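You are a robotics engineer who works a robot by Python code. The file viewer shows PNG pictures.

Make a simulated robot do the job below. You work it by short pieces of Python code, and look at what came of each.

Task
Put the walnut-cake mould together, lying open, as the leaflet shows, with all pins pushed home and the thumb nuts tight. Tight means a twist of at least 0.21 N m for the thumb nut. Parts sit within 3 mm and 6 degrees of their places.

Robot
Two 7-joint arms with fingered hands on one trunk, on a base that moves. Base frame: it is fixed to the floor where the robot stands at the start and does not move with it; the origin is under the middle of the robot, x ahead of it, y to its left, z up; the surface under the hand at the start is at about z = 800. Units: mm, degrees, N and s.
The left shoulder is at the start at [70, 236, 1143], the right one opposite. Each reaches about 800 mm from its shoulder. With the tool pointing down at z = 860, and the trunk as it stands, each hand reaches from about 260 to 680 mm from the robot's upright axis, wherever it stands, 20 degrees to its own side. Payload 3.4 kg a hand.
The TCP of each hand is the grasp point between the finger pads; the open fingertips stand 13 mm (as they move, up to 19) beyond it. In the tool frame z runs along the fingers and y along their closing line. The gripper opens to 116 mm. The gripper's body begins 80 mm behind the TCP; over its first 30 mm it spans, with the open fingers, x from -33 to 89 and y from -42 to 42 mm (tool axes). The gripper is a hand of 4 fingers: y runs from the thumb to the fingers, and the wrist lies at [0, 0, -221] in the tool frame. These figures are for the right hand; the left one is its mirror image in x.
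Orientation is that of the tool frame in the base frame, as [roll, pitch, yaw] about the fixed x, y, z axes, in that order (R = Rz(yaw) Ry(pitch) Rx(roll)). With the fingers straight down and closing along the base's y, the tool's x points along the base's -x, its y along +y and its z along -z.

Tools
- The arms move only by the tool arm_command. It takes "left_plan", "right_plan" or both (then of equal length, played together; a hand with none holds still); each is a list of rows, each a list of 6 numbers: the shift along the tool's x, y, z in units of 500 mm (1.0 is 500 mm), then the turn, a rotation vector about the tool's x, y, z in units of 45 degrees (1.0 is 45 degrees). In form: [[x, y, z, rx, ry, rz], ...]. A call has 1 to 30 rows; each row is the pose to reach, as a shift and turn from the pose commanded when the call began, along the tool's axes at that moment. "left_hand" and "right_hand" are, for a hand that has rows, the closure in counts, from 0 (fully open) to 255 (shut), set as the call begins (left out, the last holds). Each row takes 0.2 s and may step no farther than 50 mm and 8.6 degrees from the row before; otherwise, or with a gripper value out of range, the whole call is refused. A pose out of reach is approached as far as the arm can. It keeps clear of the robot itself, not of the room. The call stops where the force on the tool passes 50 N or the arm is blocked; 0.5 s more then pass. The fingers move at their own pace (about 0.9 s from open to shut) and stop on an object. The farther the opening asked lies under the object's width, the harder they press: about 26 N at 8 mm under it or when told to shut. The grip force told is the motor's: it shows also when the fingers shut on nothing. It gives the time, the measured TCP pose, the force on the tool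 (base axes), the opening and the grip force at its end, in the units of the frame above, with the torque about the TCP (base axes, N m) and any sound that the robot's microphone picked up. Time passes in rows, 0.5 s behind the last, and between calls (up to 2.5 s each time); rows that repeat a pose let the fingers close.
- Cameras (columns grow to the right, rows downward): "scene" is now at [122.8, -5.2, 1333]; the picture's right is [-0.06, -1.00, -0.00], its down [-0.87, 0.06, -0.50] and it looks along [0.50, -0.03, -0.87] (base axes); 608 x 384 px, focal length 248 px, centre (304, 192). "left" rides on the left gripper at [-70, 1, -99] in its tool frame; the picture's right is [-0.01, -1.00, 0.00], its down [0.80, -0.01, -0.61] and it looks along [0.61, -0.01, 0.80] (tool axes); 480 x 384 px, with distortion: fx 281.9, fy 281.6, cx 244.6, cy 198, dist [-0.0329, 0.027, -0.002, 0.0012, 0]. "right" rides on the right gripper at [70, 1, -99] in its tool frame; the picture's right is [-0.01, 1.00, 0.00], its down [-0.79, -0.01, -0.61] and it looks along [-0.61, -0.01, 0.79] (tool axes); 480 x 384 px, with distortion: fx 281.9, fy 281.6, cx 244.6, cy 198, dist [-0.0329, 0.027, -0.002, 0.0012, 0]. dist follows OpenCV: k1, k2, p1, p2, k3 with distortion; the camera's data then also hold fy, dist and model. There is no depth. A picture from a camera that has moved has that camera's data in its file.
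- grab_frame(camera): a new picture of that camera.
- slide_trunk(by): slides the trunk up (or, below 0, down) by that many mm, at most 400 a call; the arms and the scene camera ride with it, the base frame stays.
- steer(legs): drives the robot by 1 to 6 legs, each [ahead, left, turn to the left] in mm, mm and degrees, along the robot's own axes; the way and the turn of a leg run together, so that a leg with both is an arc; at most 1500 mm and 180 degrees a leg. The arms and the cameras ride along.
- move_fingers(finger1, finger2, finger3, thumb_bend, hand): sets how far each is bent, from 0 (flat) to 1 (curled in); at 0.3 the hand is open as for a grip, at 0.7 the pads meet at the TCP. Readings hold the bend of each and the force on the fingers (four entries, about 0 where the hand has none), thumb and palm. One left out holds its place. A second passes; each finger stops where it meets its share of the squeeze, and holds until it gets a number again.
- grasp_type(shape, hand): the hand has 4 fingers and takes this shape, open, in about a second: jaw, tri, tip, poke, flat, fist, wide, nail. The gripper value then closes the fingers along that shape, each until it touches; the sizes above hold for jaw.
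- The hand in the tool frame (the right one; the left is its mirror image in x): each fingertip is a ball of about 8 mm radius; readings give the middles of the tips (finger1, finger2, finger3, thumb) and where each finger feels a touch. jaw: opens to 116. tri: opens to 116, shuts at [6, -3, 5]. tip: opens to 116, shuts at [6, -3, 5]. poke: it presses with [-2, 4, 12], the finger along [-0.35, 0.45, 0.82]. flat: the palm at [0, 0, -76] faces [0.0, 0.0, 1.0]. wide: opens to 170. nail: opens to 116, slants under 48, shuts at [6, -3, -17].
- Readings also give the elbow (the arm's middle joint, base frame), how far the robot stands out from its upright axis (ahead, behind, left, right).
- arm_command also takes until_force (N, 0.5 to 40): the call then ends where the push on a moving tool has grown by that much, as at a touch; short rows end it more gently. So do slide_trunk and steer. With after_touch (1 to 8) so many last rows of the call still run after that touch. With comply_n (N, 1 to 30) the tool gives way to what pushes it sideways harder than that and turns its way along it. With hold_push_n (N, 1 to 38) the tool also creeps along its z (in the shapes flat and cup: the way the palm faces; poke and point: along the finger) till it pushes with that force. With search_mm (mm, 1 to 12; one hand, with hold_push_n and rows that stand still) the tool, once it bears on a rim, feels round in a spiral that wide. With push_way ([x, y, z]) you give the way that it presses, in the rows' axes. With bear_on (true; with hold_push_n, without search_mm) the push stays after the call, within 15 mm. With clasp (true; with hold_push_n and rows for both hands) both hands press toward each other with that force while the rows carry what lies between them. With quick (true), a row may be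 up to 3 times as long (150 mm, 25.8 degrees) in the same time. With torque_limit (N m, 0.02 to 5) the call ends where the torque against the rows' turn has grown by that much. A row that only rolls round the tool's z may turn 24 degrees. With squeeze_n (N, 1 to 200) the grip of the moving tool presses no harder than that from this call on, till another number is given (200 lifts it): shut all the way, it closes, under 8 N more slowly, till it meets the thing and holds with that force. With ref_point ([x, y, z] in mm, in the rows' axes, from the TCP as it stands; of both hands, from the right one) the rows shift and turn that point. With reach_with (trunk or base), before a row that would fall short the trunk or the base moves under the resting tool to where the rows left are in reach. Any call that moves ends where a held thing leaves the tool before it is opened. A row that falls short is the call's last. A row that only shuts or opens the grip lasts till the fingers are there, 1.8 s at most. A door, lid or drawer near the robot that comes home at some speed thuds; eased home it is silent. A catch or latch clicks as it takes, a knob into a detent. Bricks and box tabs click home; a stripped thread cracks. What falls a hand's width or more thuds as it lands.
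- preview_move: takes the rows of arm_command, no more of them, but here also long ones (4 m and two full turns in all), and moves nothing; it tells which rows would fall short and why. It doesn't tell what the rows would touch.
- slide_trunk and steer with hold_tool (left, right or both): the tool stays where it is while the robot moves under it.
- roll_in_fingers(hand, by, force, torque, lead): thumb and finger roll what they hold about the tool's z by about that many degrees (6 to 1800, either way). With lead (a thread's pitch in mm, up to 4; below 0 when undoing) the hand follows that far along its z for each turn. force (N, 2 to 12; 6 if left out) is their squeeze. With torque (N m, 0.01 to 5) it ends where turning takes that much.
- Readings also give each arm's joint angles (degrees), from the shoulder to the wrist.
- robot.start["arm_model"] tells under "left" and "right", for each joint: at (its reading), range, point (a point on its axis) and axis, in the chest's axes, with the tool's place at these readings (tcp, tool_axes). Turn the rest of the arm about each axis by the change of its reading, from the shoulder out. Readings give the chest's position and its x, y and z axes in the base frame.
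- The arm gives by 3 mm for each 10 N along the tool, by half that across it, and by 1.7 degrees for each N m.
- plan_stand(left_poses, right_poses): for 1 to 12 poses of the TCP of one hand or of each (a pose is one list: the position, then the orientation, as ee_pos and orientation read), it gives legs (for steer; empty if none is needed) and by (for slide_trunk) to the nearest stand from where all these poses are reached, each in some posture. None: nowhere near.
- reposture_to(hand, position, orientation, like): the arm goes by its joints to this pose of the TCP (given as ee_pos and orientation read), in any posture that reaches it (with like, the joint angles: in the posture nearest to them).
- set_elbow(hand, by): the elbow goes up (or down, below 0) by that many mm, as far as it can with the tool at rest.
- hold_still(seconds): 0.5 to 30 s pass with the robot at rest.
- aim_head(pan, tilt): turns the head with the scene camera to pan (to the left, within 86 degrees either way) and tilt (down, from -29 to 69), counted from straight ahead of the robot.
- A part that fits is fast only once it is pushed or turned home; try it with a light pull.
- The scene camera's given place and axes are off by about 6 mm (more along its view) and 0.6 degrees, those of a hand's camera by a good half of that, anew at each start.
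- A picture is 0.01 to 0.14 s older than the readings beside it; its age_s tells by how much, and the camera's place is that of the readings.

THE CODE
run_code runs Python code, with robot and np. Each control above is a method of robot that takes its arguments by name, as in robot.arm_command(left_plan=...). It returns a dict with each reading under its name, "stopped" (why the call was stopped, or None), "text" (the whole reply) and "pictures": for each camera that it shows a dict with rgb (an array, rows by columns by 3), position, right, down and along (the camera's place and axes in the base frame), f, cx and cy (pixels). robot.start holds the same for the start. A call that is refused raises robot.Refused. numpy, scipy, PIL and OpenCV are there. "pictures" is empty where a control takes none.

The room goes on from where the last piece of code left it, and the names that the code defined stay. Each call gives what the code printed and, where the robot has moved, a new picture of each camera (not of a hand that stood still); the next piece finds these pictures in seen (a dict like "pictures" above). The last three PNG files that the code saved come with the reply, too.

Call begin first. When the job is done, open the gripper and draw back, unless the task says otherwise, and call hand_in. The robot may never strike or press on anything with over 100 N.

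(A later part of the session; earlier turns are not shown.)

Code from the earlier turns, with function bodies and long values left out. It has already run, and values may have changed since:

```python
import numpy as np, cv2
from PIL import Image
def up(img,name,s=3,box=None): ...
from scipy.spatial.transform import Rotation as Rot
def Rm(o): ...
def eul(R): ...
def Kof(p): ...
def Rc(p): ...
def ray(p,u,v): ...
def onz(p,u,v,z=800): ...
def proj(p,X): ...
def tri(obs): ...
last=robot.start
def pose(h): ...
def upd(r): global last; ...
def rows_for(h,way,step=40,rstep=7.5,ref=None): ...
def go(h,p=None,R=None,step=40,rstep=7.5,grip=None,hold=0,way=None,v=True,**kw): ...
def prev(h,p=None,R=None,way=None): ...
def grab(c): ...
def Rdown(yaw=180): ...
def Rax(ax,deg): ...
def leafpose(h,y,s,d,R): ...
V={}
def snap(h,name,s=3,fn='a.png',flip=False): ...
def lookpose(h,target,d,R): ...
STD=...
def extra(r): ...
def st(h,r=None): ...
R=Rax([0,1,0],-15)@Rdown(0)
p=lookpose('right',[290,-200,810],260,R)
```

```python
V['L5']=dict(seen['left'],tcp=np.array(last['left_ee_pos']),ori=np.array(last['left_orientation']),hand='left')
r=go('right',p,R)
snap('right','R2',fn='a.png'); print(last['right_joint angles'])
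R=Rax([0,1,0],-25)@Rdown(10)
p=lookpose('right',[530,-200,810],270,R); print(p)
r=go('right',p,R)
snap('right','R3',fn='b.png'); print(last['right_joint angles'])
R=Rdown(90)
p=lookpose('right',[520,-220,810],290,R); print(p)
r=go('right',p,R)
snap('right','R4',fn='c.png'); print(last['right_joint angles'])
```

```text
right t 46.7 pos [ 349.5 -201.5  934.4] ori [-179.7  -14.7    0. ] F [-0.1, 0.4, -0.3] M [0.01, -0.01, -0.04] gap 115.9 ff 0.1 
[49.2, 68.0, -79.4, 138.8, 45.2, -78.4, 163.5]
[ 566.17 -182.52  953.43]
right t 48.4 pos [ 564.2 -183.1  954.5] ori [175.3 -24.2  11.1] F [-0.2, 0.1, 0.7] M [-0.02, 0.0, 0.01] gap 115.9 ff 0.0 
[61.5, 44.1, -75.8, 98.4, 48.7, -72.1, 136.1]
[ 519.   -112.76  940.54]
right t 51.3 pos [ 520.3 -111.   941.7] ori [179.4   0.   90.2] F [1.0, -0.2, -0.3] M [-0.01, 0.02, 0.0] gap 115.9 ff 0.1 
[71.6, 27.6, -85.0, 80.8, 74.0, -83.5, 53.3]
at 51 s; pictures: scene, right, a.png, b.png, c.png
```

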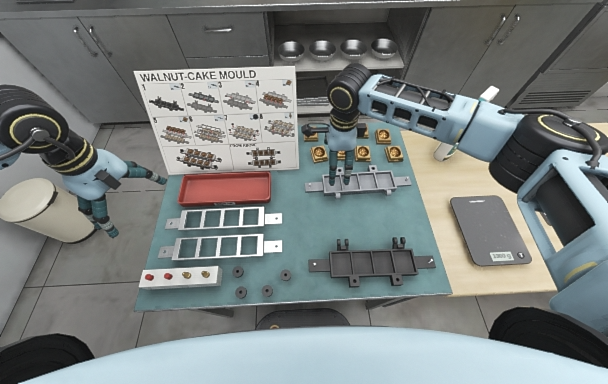

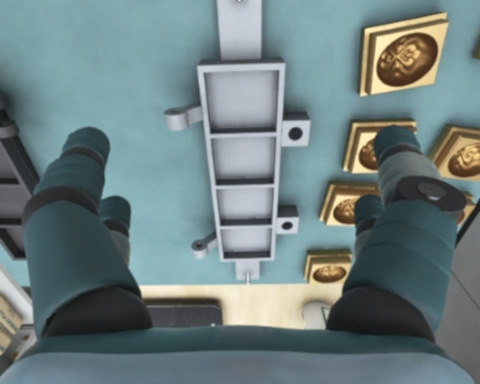

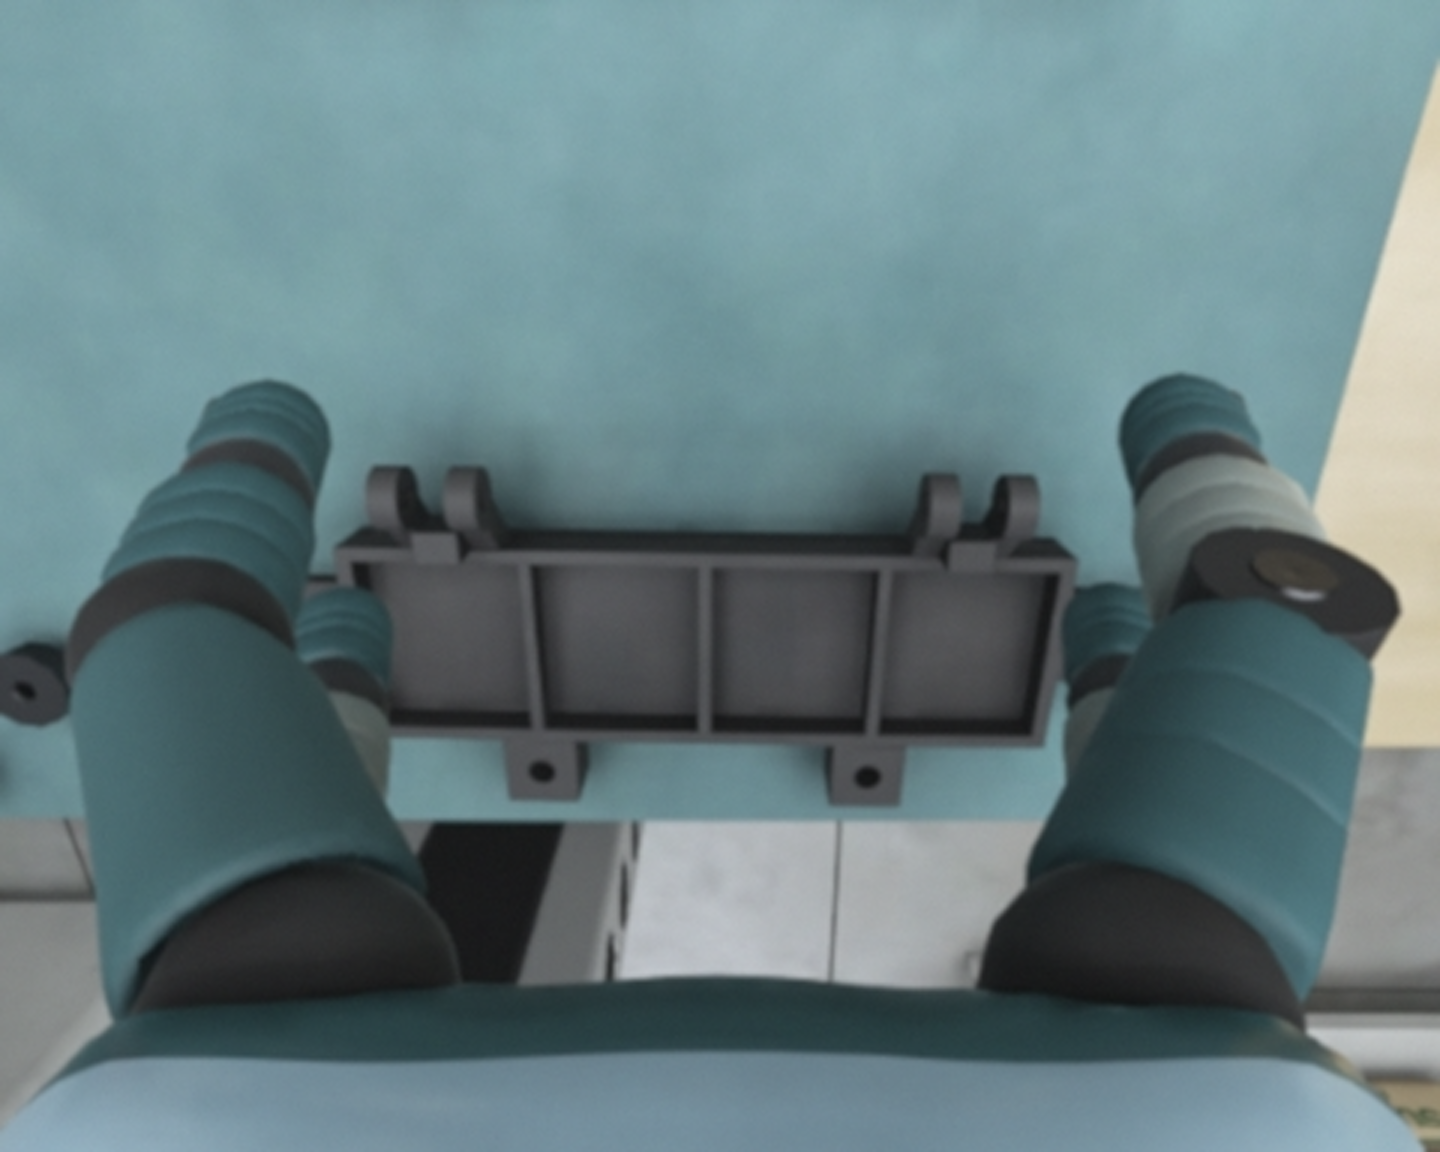

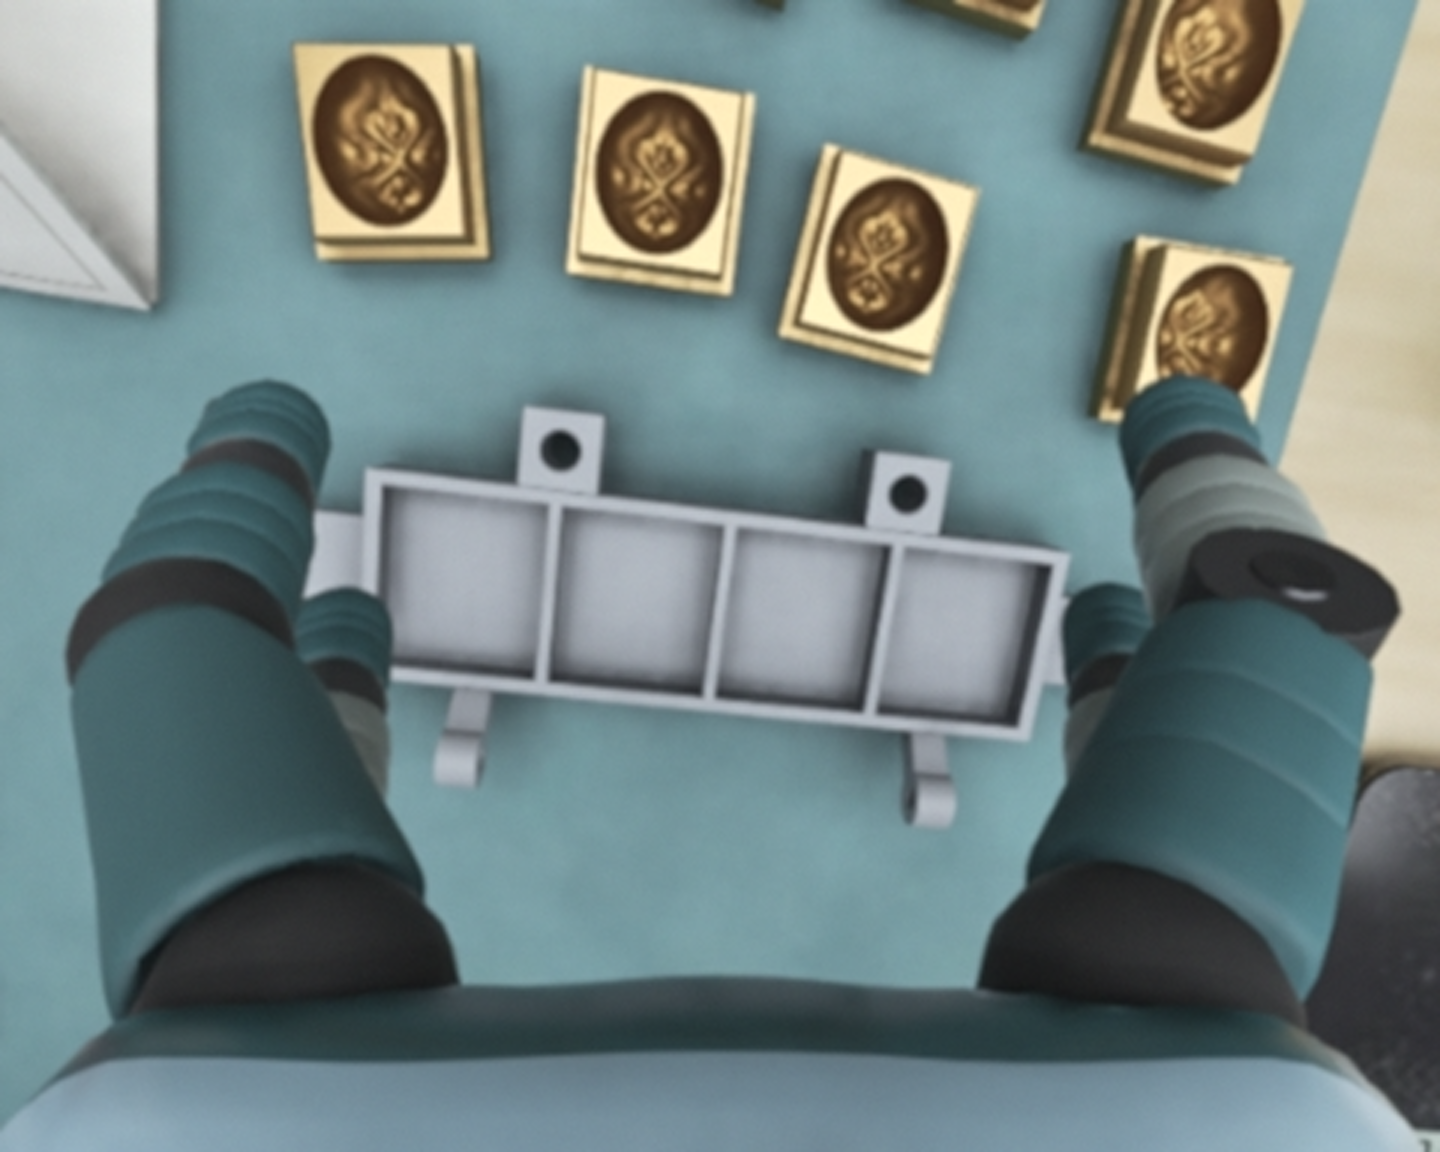

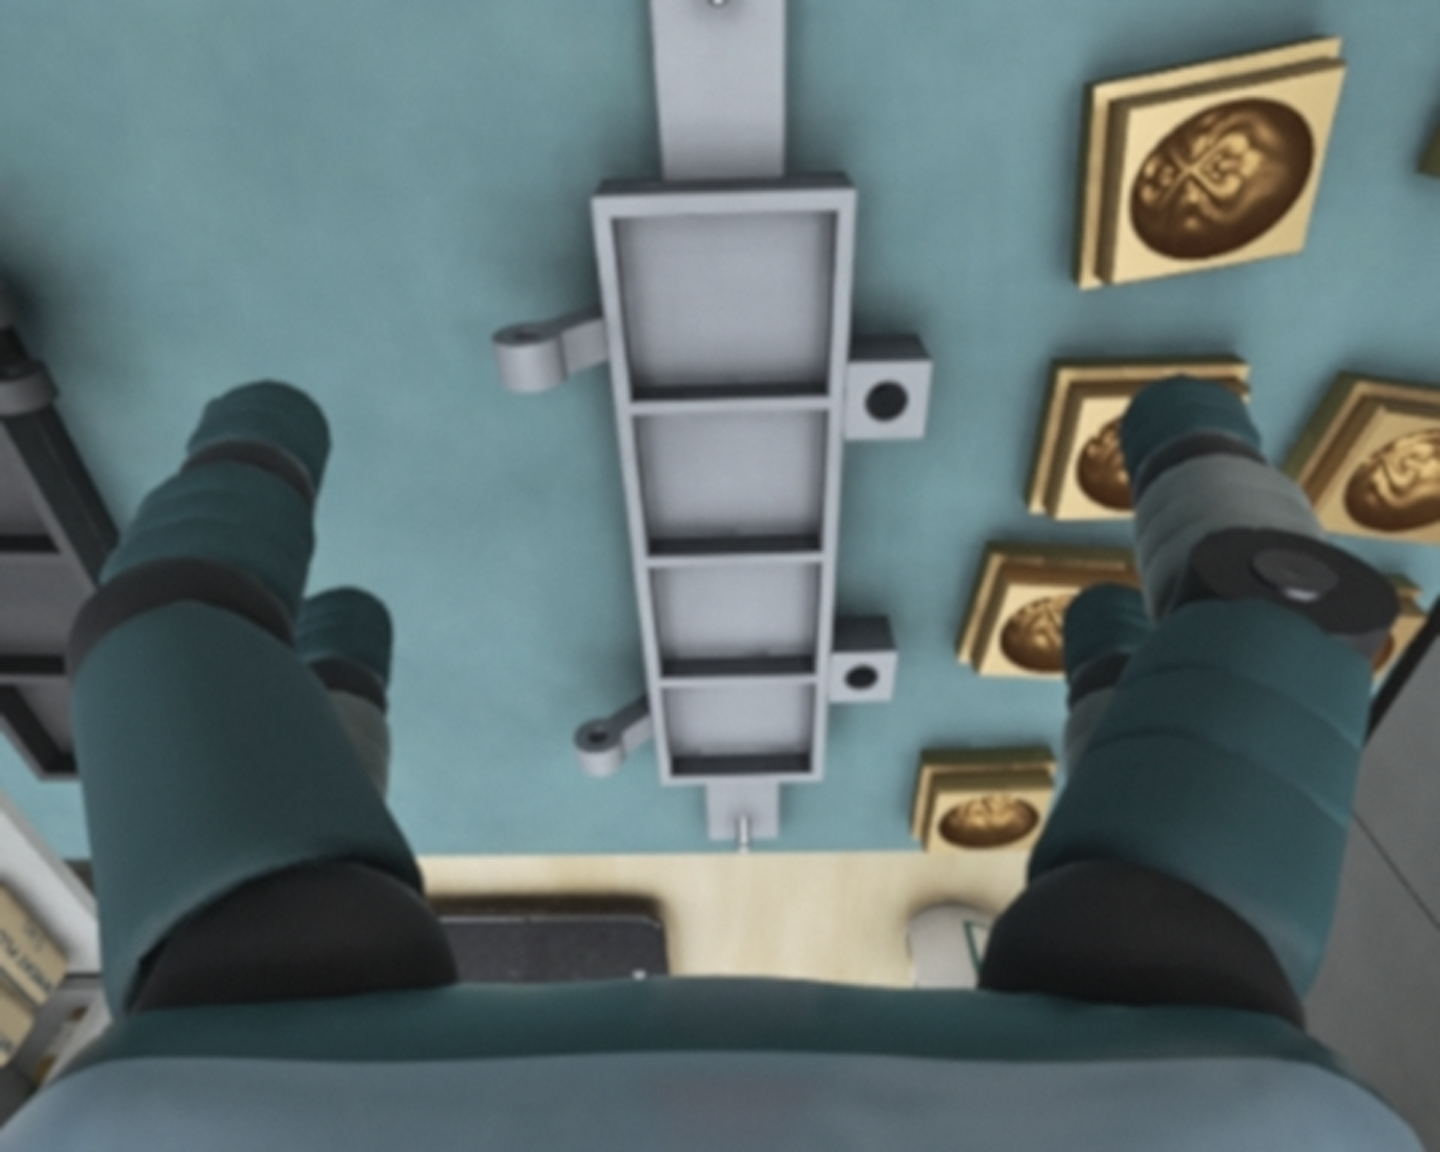

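```python
R=Rdown(175)
r=go('right',[420,-200,930],R)
snap('right','R5',fn='a.png'); print(last['right_joint angles'])
R=Rdown(250)
r=go('right',[420,-330,960],R)
snap('right','R6',fn='b.png'); print(last['right_joint angles'])
R=Rdown(270)
r=go('right',[300,-330,920],R)
snap('right','R7',fn='c.png'); print(last['right_joint angles'])
```

```text
right t 54.2 pos [ 417.9 -199.4  928.3] ori [179.6  -0.1 174.9] F [0.2, 0.3, 0.6] M [0.03, -0.01, -0.01] gap 115.9 ff 0.1 
[71.1, 54.1, -91.8, 111.5, 73.3, -78.0, -25.7]
right t 56.9 pos [ 420.8 -330.5  961. ] ori [ 179.8   -0.3 -110.1] F [0.7, -0.7, -0.8] M [0.01, -0.01, 0.03] gap 115.9 ff 0.0 
[75.3, 73.7, -91.4, 110.9, 80.5, -77.3, -121.5]
right t 58.4 pos [ 301.4 -330.1  920.9] ori [-179.8    0.1  -90.1] F [0.0, -1.0, -0.3] M [0.0, -0.02, -0.04] gap 115.9 ff 0.1 
[65.4, 91.3, -97.0, 132.9, 67.5, -66.7, -133.7]
at 58 s; pictures: scene, right, a.png, b.png, c.png
```

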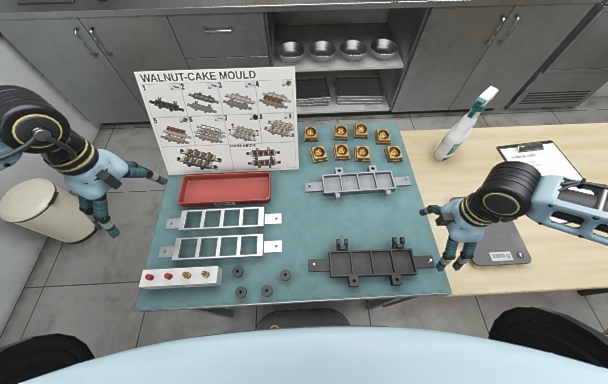

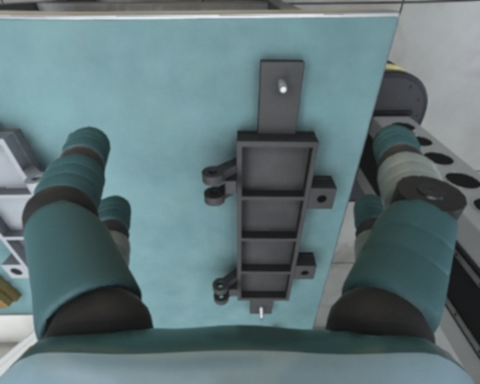

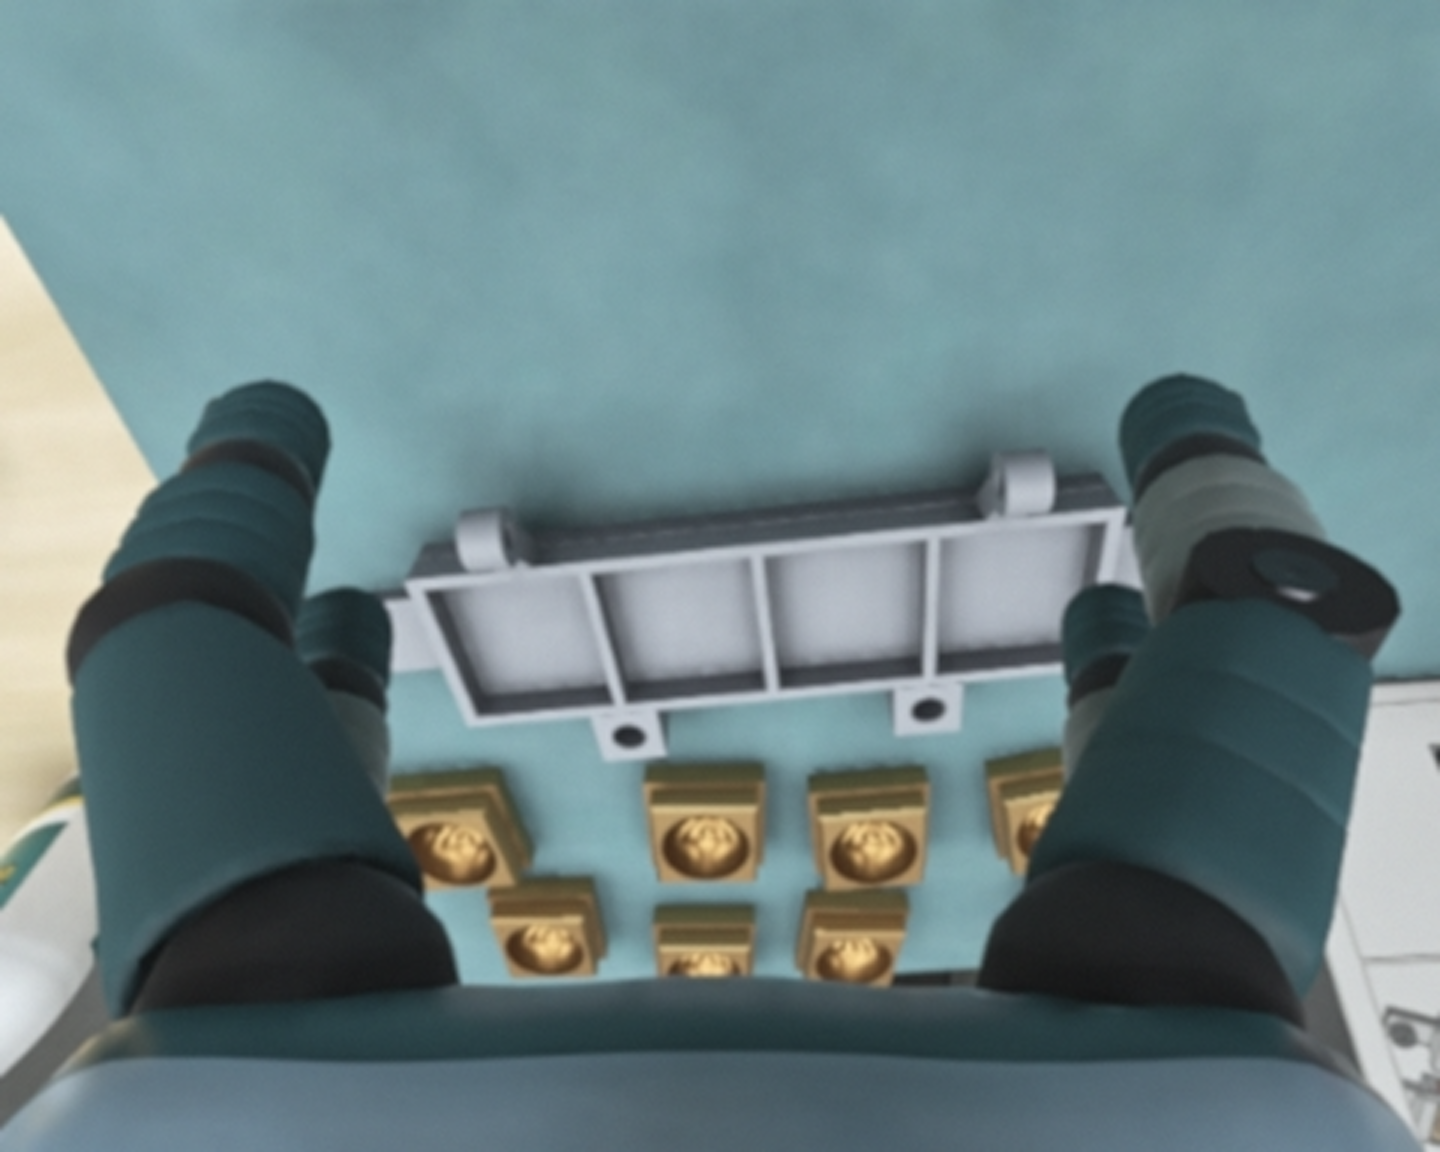

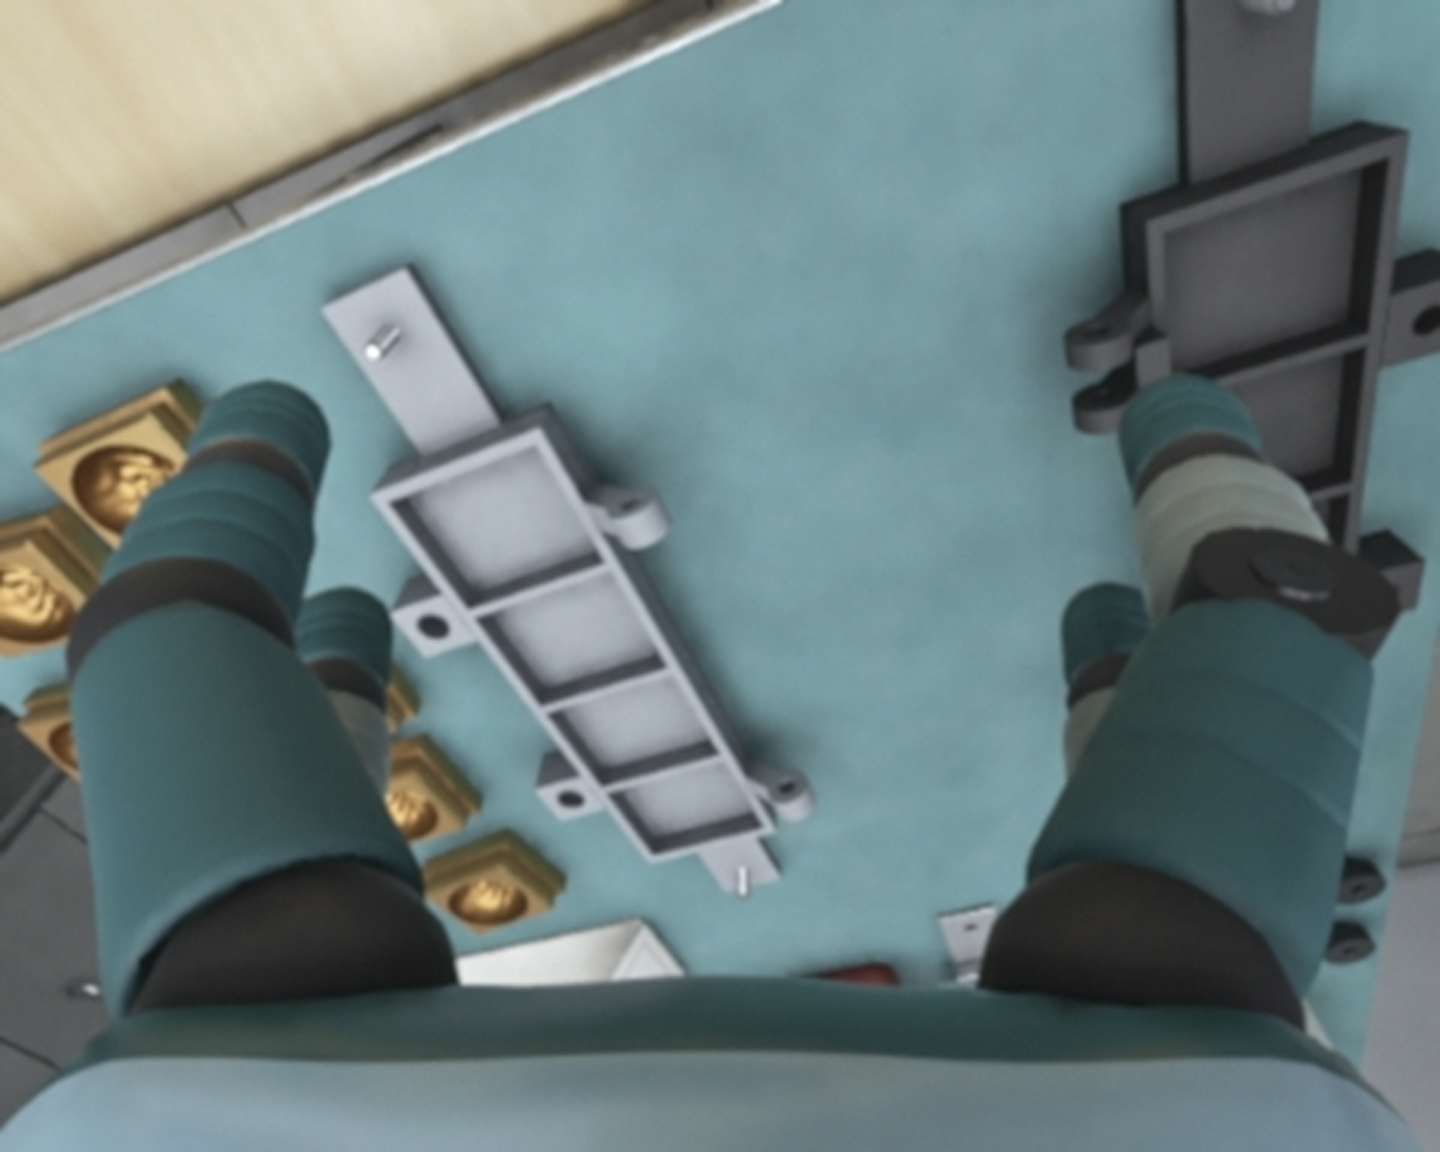

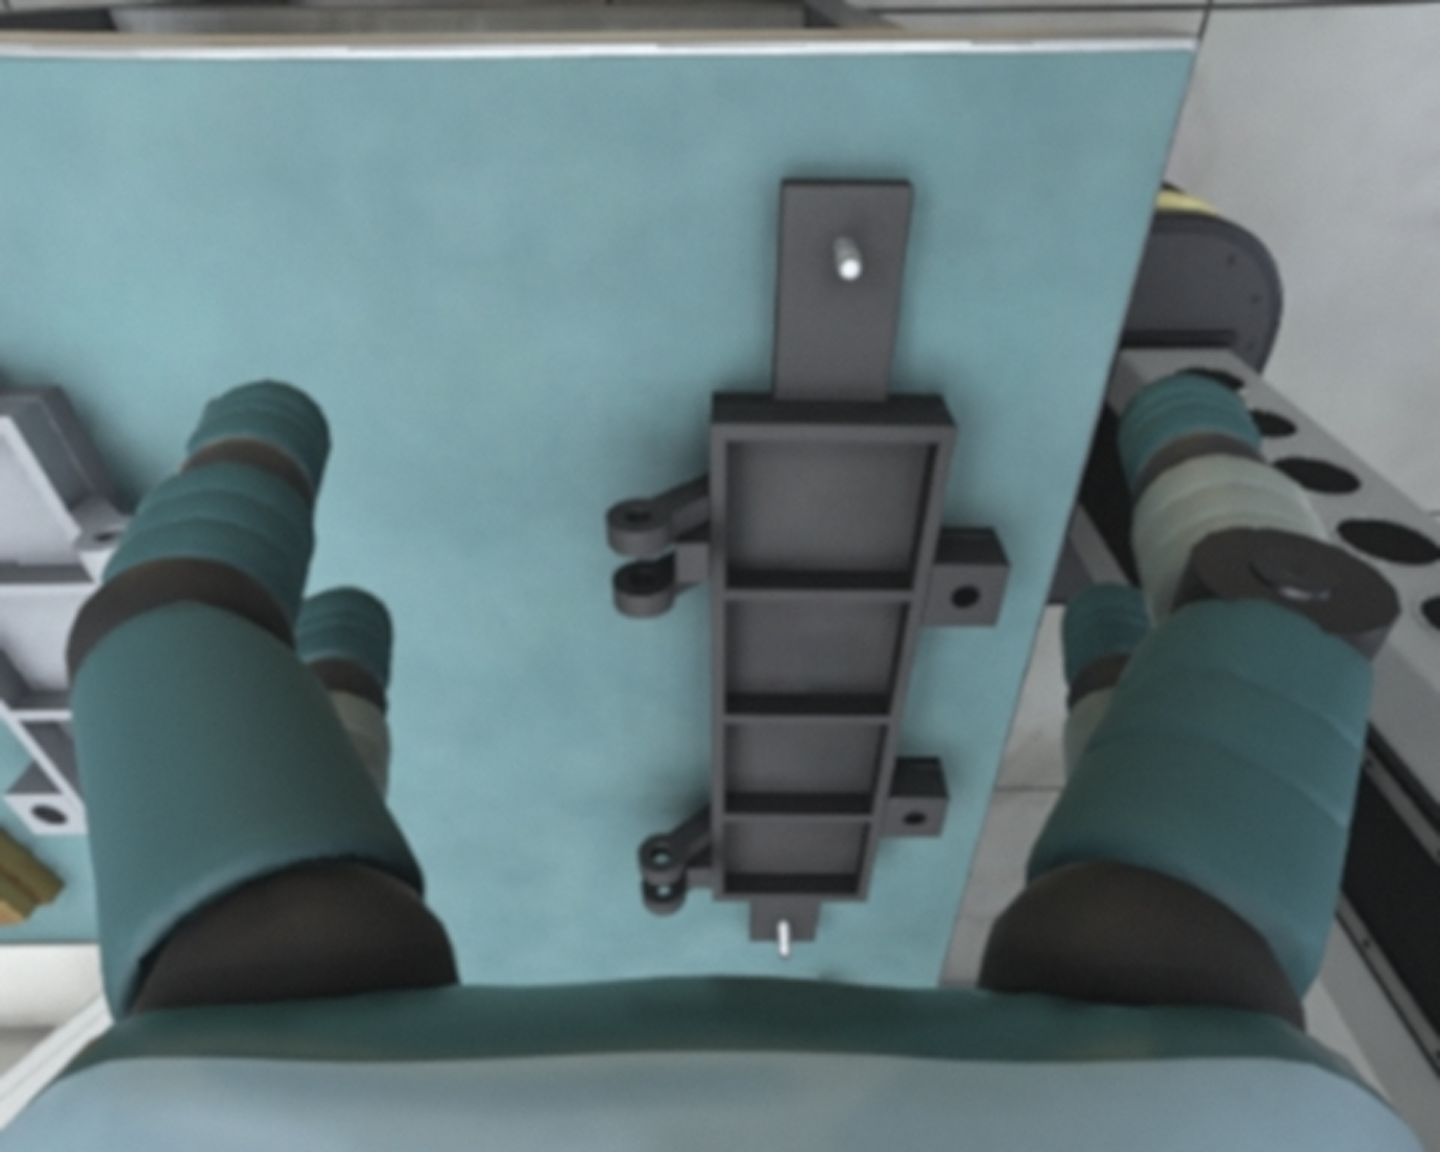

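```python
from scipy.optimize import least_squares
def c3(U,s=3): return (np.array(U,float)+0.5)/s-0.5
OBS={
'l_lugP':dict(R3=(561,450),R4=(886,401),R5=(928,709),R6=(570,799),R7=(47,814)),
'l_lugM':dict(R3=(908,494),R4=(861,677),R5=(629,736),R6=(433,627)),
'l_nP':dict(R4=(592,199),R5=(1126,507),R6=(774,829),R1=(1374,140)),
'l_fP':dict(R3=(366,467),R4=(857,190),R6=(651,862)),
'l_nM':dict(R3=(1029,740),R4=(662,786),R5=(407,581),R6=(541,424)),
'l_fM':dict(R3=(1071,552),R4=(824,779),R5=(470,726),R6=(372,496)),
'd_lugP':dict(R1=(368,367),R2=(541,771),R7=(915,818)),
'd_lugM':dict(R1=(446,656),R2=(867,777),R7=(965,597)),
'd_nP':dict(R1=(363,139),R7=(867,900)),
'd_fP':dict(R1=(641,139),R2=(334,548),R7=(714,899)),
'd_nM':dict(R1=(506,760),R2=(1044,745),R7=(955,424),R6=(1408,133)),
'd_fM':dict(R1=(671,760),R2=(1076,559),R7=(711,423),R6=(1146,219)),
}
CAL={'right':np.zeros(6),'left':np.zeros(6),'scene':np.zeros(6)}
def cal(P,c=None):
    c=CAL[P['hand']] if c is None else c
    R=Rc(P); Q=dict(P); Q['position']=np.array(P['position'])+R@c[:3]
    R2=R@Rot.from_rotvec(np.radians(c[3:6])).as_matrix()
    Q['right'],Q['down'],Q['along']=R2.T
    return Q
def ba(OBS,h,wp=0.15):
    names=list(OBS); X0=[tri([(V[k],*c3(u)) for k,u in OBS[n].items()])[0] for n in names]
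    def f(x):
        res=[];C={k:cal(V[k],x[:6]) for k in set(k for n in names for k in OBS[n])}
        for i,n in enumerate(names):
            for k,u in OBS[n].items(): res+=list(proj(C[k],x[6+3*i:9+3*i])[0]-c3(u))
        return np.r_[res,x[:3]*wp,x[3:6]*wp*5]
    x0=np.r_[np.zeros(6),np.ravel(X0)]
    print('before',np.std(f(x0)))
    s=least_squares(f,x0,loss='soft_l1'); print('after',np.std(s.fun),s.x[:6])
    j=0
    for i,n in enumerate(names):
        m=len(OBS[n]); print(n,s.x[6+3*i:9+3*i],dict(zip(OBS[n],np.round(s.fun[j:j+2*m].reshape(-1,2),1).tolist()))); j+=2*m
    cov=np.linalg.inv(s.jac.T@s.jac)*0.4**2; print('sd',np.sqrt(np.diag(cov))[:6])
    return s.x[:6],{n:s.x[6+3*i:9+3*i] for i,n in enumerate(names)}
CAL['right'],PT=ba(OBS,'right')
for k in ['R1','R2','R3','R4','R5','R6','R7']:
    P=V[k]; R=Rm(P['ori']); print(k,R.T@(P['position']-P['tcp']),R.T@P['along'],R.T@P['right'])
```

```text
before 1.576627195804874
after 0.6622989438867465 [ 0.7   1.97 -5.79  0.12  0.36 -0.11]
l_lugP [ 566.09 -142.31  820.62] {'R3': [0.0, 0.3], 'R4': [0.5, 0.1], 'R5': [0.1, 0.4], 'R6': [-0.3, -0.3], 'R7': [0.9, 0.1]}
l_lugM [ 568.42 -249.38  820.57] {'R3': [-0.1, 0.5], 'R4': [0.5, 0.2], 'R5': [0.4, 0.1], 'R6': [-0.0, -0.5]}
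l_nP [487.33 -87.36 819.19] {'R4': [0.0, -1.4], 'R5': [-0.2, -0.8], 'R6': [0.4, -0.1], 'R1': [0.7, 2.5]}
l_fP [552.64 -86.25 820.61] {'R3': [0.2, 0.4], 'R4': [-0.1, -0.3], 'R6': [-1.1, 0.1]}
l_nM [ 492.57 -307.88  819.85] {'R3': [-0.2, 0.4], 'R4': [0.0, -0.5], 'R5': [-0.5, -0.5], 'R6': [-1.1, 0.5]}
l_fM [ 557.83 -305.54  820.37] {'R3': [-0.9, 0.4], 'R4': [-0.1, 0.4], 'R5': [0.3, 0.0], 'R6': [-1.1, -0.3]}
d_lugP [ 231.49 -138.97  820.17] {'R1': [0.2, 0.3], 'R2': [-0.6, -0.4], 'R7': [1.1, -0.1]}
d_lugM [ 230.11 -246.34  820.84] {'R1': [0.2, 0.8], 'R2': [-0.9, -0.8], 'R7': [0.9, -0.1]}
d_nP [245.41 -82.53 819.55] {'R1': [0.2, -0.0], 'R7': [0.5, 0.1]}
d_fP [310.6  -83.86 818.9 ] {'R1': [-0.7, 0.5], 'R2': [-1.1, -1.9], 'R7': [0.3, -0.3]}
d_nM [ 241.67 -303.01  820.23] {'R1': [0.5, 1.3], 'R2': [-1.2, -0.7], 'R7': [0.9, 0.6], 'R6': [-0.3, -0.7]}
d_fM [ 306.32 -304.38  819.94] {'R1': [-0.0, 1.4], 'R2': [-0.4, -1.2], 'R7': [0.8, -0.3], 'R6': [0.1, 0.3]}
sd [0.56 0.57 0.7  0.1  0.11 0.09]
R1 [ 70.32   1.24 -97.69] [-0.61 -0.01  0.79] [-0.01  1.    0.  ]
R2 [  68.98    2.28 -100.19] [-0.61 -0.01  0.8 ] [-0.01  1.    0.  ]
R3 [ 70.14   1.01 -98.97] [-0.61 -0.01  0.8 ] [-0.01  1.   -0.  ]
R4 [ 68.6    0.57 -98.  ] [-0.61 -0.01  0.8 ] [-0.01  1.    0.  ]
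R5 [ 68.9    0.18 -99.58] [-0.61 -0.01  0.8 ] [-0.01  1.    0.  ]
R6 [ 71.04   1.59 -99.22] [-0.61 -0.01  0.79] [-0.01  1.    0.  ]
R7 [ 71.13   0.13 -98.43] [-0.61 -0.01  0.79] [-0.01  1.   -0.  ]
at 58 s; pictures: none, as the robot has not moved
```

```python
r=go('right',[330,-250,930],Rdown(180))
log=[]
for i in range(10):
    r=upd(robot.arm_command(right_plan=[[-10/500,0,0,0,0,0]]))
    g=robot.grab_frame(camera='right'); P=dict(g['pictures']['right'],hand='right',tcp=np.array(r['right_ee_pos']),ori=np.array(r['right_orientation'])); V['T%d'%i]=P
    print(np.array(r['right_ee_pos'])-[10*i,0,0],np.array(r['right_orientation']),'cam',P['position']-[10*i,0,0],np.round(P['along']*100,2),np.round(P['right']*100,2),list(r['pictures'].keys()), g.get('right_ee_pos'), r['chest position'])
```

```text
right t 61.2 pos [ 329.7 -248.9  928. ] ori [-179.7   -0.1  179.8] F [-0.4, 0.1, -0.2] M [0.03, 0.0, -0.01] gap 115.9 ff 0.2 
[ 339.2 -250.3  927.7] [-179.8   -0.1 -180. ] cam [ 267.6 -249.6 1029. ] [ 60.49  -0.79 -79.63] [  0.81 100.    -0.38] [] None [2.6, 0.4, 1283.1]
[ 339.1 -250.4  928.9] [-179.7   -0.1 -180. ] cam [ 268.  -248.4 1026.9] [ 60.46  -0.87 -79.65] [  0.81 100.    -0.48] [] None [2.8, 0.4, 1283.1]
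[ 338.4 -250.7  928.2] [-179.7   -0.1 -180. ] cam [ 268.2 -249.5 1027. ] [ 60.49  -0.96 -79.62] [  0.84 100.    -0.57] [] None [2.5, 0.3, 1283.1]
[ 339.  -250.   928.6] [-179.7   -0.1 -180. ] cam [ 268.8 -248.6 1027.4] [ 60.59  -0.93 -79.54] [ 0.86 99.99 -0.51] [] None [2.7, 0.4, 1283.1]
[ 338.  -249.4  929.3] [-179.7   -0.2 -180. ] cam [ 270.  -247.8 1029.4] [ 60.43  -0.83 -79.68] [  0.76 100.    -0.46] [] None [3.8, 0.9, 1283.5]
[ 339.6 -248.   929.1] [-179.7   -0.2 -180. ] cam [ 268.9 -248.  1028.5] [ 60.42  -0.95 -79.68] [ 0.83 99.99 -0.57] [] None [3.9, 1.0, 1283.5]
[ 338.3 -248.8  929.2] [-179.7   -0.1 -180. ] cam [ 268.4 -250.1 1028.2] [ 60.5   -0.82 -79.63] [  0.83 100.    -0.4 ] [] None [3.9, 0.9, 1283.5]
[ 339.7 -249.9  930. ] [-179.7   -0.1 -180. ] cam [ 269.7 -248.5 1029. ] [ 60.44  -0.93 -79.67] [  0.99 100.    -0.42] [] None [3.9, 1.0, 1283.5]
[ 340.8 -250.5  929.8] [-179.7   -0.2 -180. ] cam [ 269.8 -248.7 1030. ] [ 60.37  -0.91 -79.71] [ 0.91 99.99 -0.46] [] None [3.9, 1.0, 1283.5]
[ 339.5 -250.3  931.2] [-179.8   -0.2 -180. ] cam [ 269.9 -249.2 1029.8] [ 60.47  -0.91 -79.64] [  1.02 100.    -0.37] [] None [4.0, 1.0, 1283.5]
at 68 s; pictures: scene, right
```

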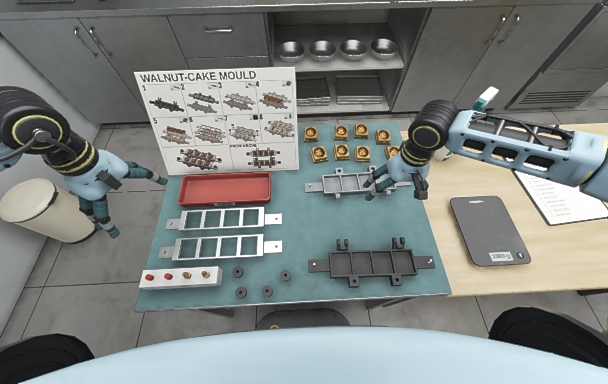

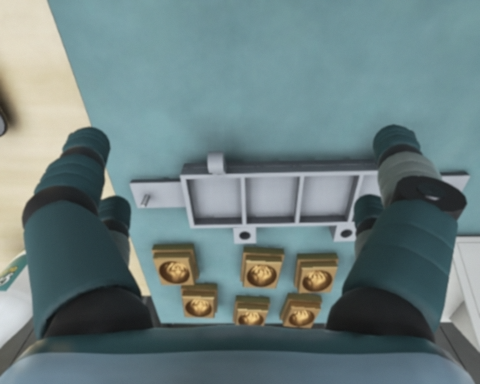

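```python
def crop(P,X,half=30,s=8,pts=None,lines=None,gain=None):
    C=cal(P) if 'hand' in P else P
    c=proj(C,X)[0] if len(X)==3 else np.array(X,float)
    x0=int(round(c[0]))-half; y0=int(round(c[1]))-half
    im=cv2.copyMakeBorder(P['rgb'],200,200,200,200,cv2.BORDER_CONSTANT)[y0+200:y0+200+2*half,x0+200:x0+200+2*half]
    im=cv2.resize(np.ascontiguousarray(im),None,fx=s,fy=s,interpolation=cv2.INTER_CUBIC)
    if gain: im=(255*(im/255.)**gain).astype(np.uint8)
    T=lambda uv:tuple(int(round(a*16)) for a in ((np.array(uv)-[x0,y0]+0.5)*s-0.5))
    if lines is not None:
        for L in lines:
            L=np.array(L,float)
            if len(L)==2: L=np.linspace(L[0],L[1],8)
            uv=proj(C,L)
            if np.abs(uv).max()>3000: continue
            for a,b in zip(uv[:-1],uv[1:]): cv2.line(im,T(a),T(b),(255,0,0),1,cv2.LINE_AA,4)
    if pts is not None:
        for uv in proj(C,pts): cv2.circle(im,T(uv),32,(255,255,0),-1,cv2.LINE_AA,4)
    for k in range(0,2*half):
        if (x0+k)%10==0: cv2.line(im,(int((k+.5)*s),0),(int((k+.5)*s),8),(255,255,255),1); cv2.putText(im,str(x0+k),(int((k+.5)*s)-12,20),0,0.35,(255,255,0),1)
        if (y0+k)%10==0: cv2.line(im,(0,int((k+.5)*s)),(8,int((k+.5)*s)),(255,255,255),1); cv2.putText(im,str(y0+k),(10,int((k+.5)*s)+4),0,0.35,(255,255,0),1)
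    return im
def sheet(ims,fn='a.png',cols=3):
    ims=list(ims)
    while len(ims)%cols: ims.append(np.zeros_like(ims[0]))
    Image.fromarray(np.vstack([np.hstack(ims[i:i+cols]) for i in range(0,len(ims),cols)])).save(fn)
sheet([crop(V[k],X,gain=0.7) for k,X in [('R1',[325,-115,825]),('R1',[322,-275,825]),('R2',[325,-115,825]),('R2',[322,-275,825]),('R7',[325,-115,825]),('R7',[322,-275,825])]])
sheet([crop(V[k],X) for k,X in [('R3',[472,-118,825]),('R3',[476,-280,825]),('R4',[472,-118,825]),('R4',[476,-280,825]),('R5',[472,-118,825]),('R5',[476,-280,825])]],'b.png')
```

```text
at 68 s; pictures: a.png, b.png
```

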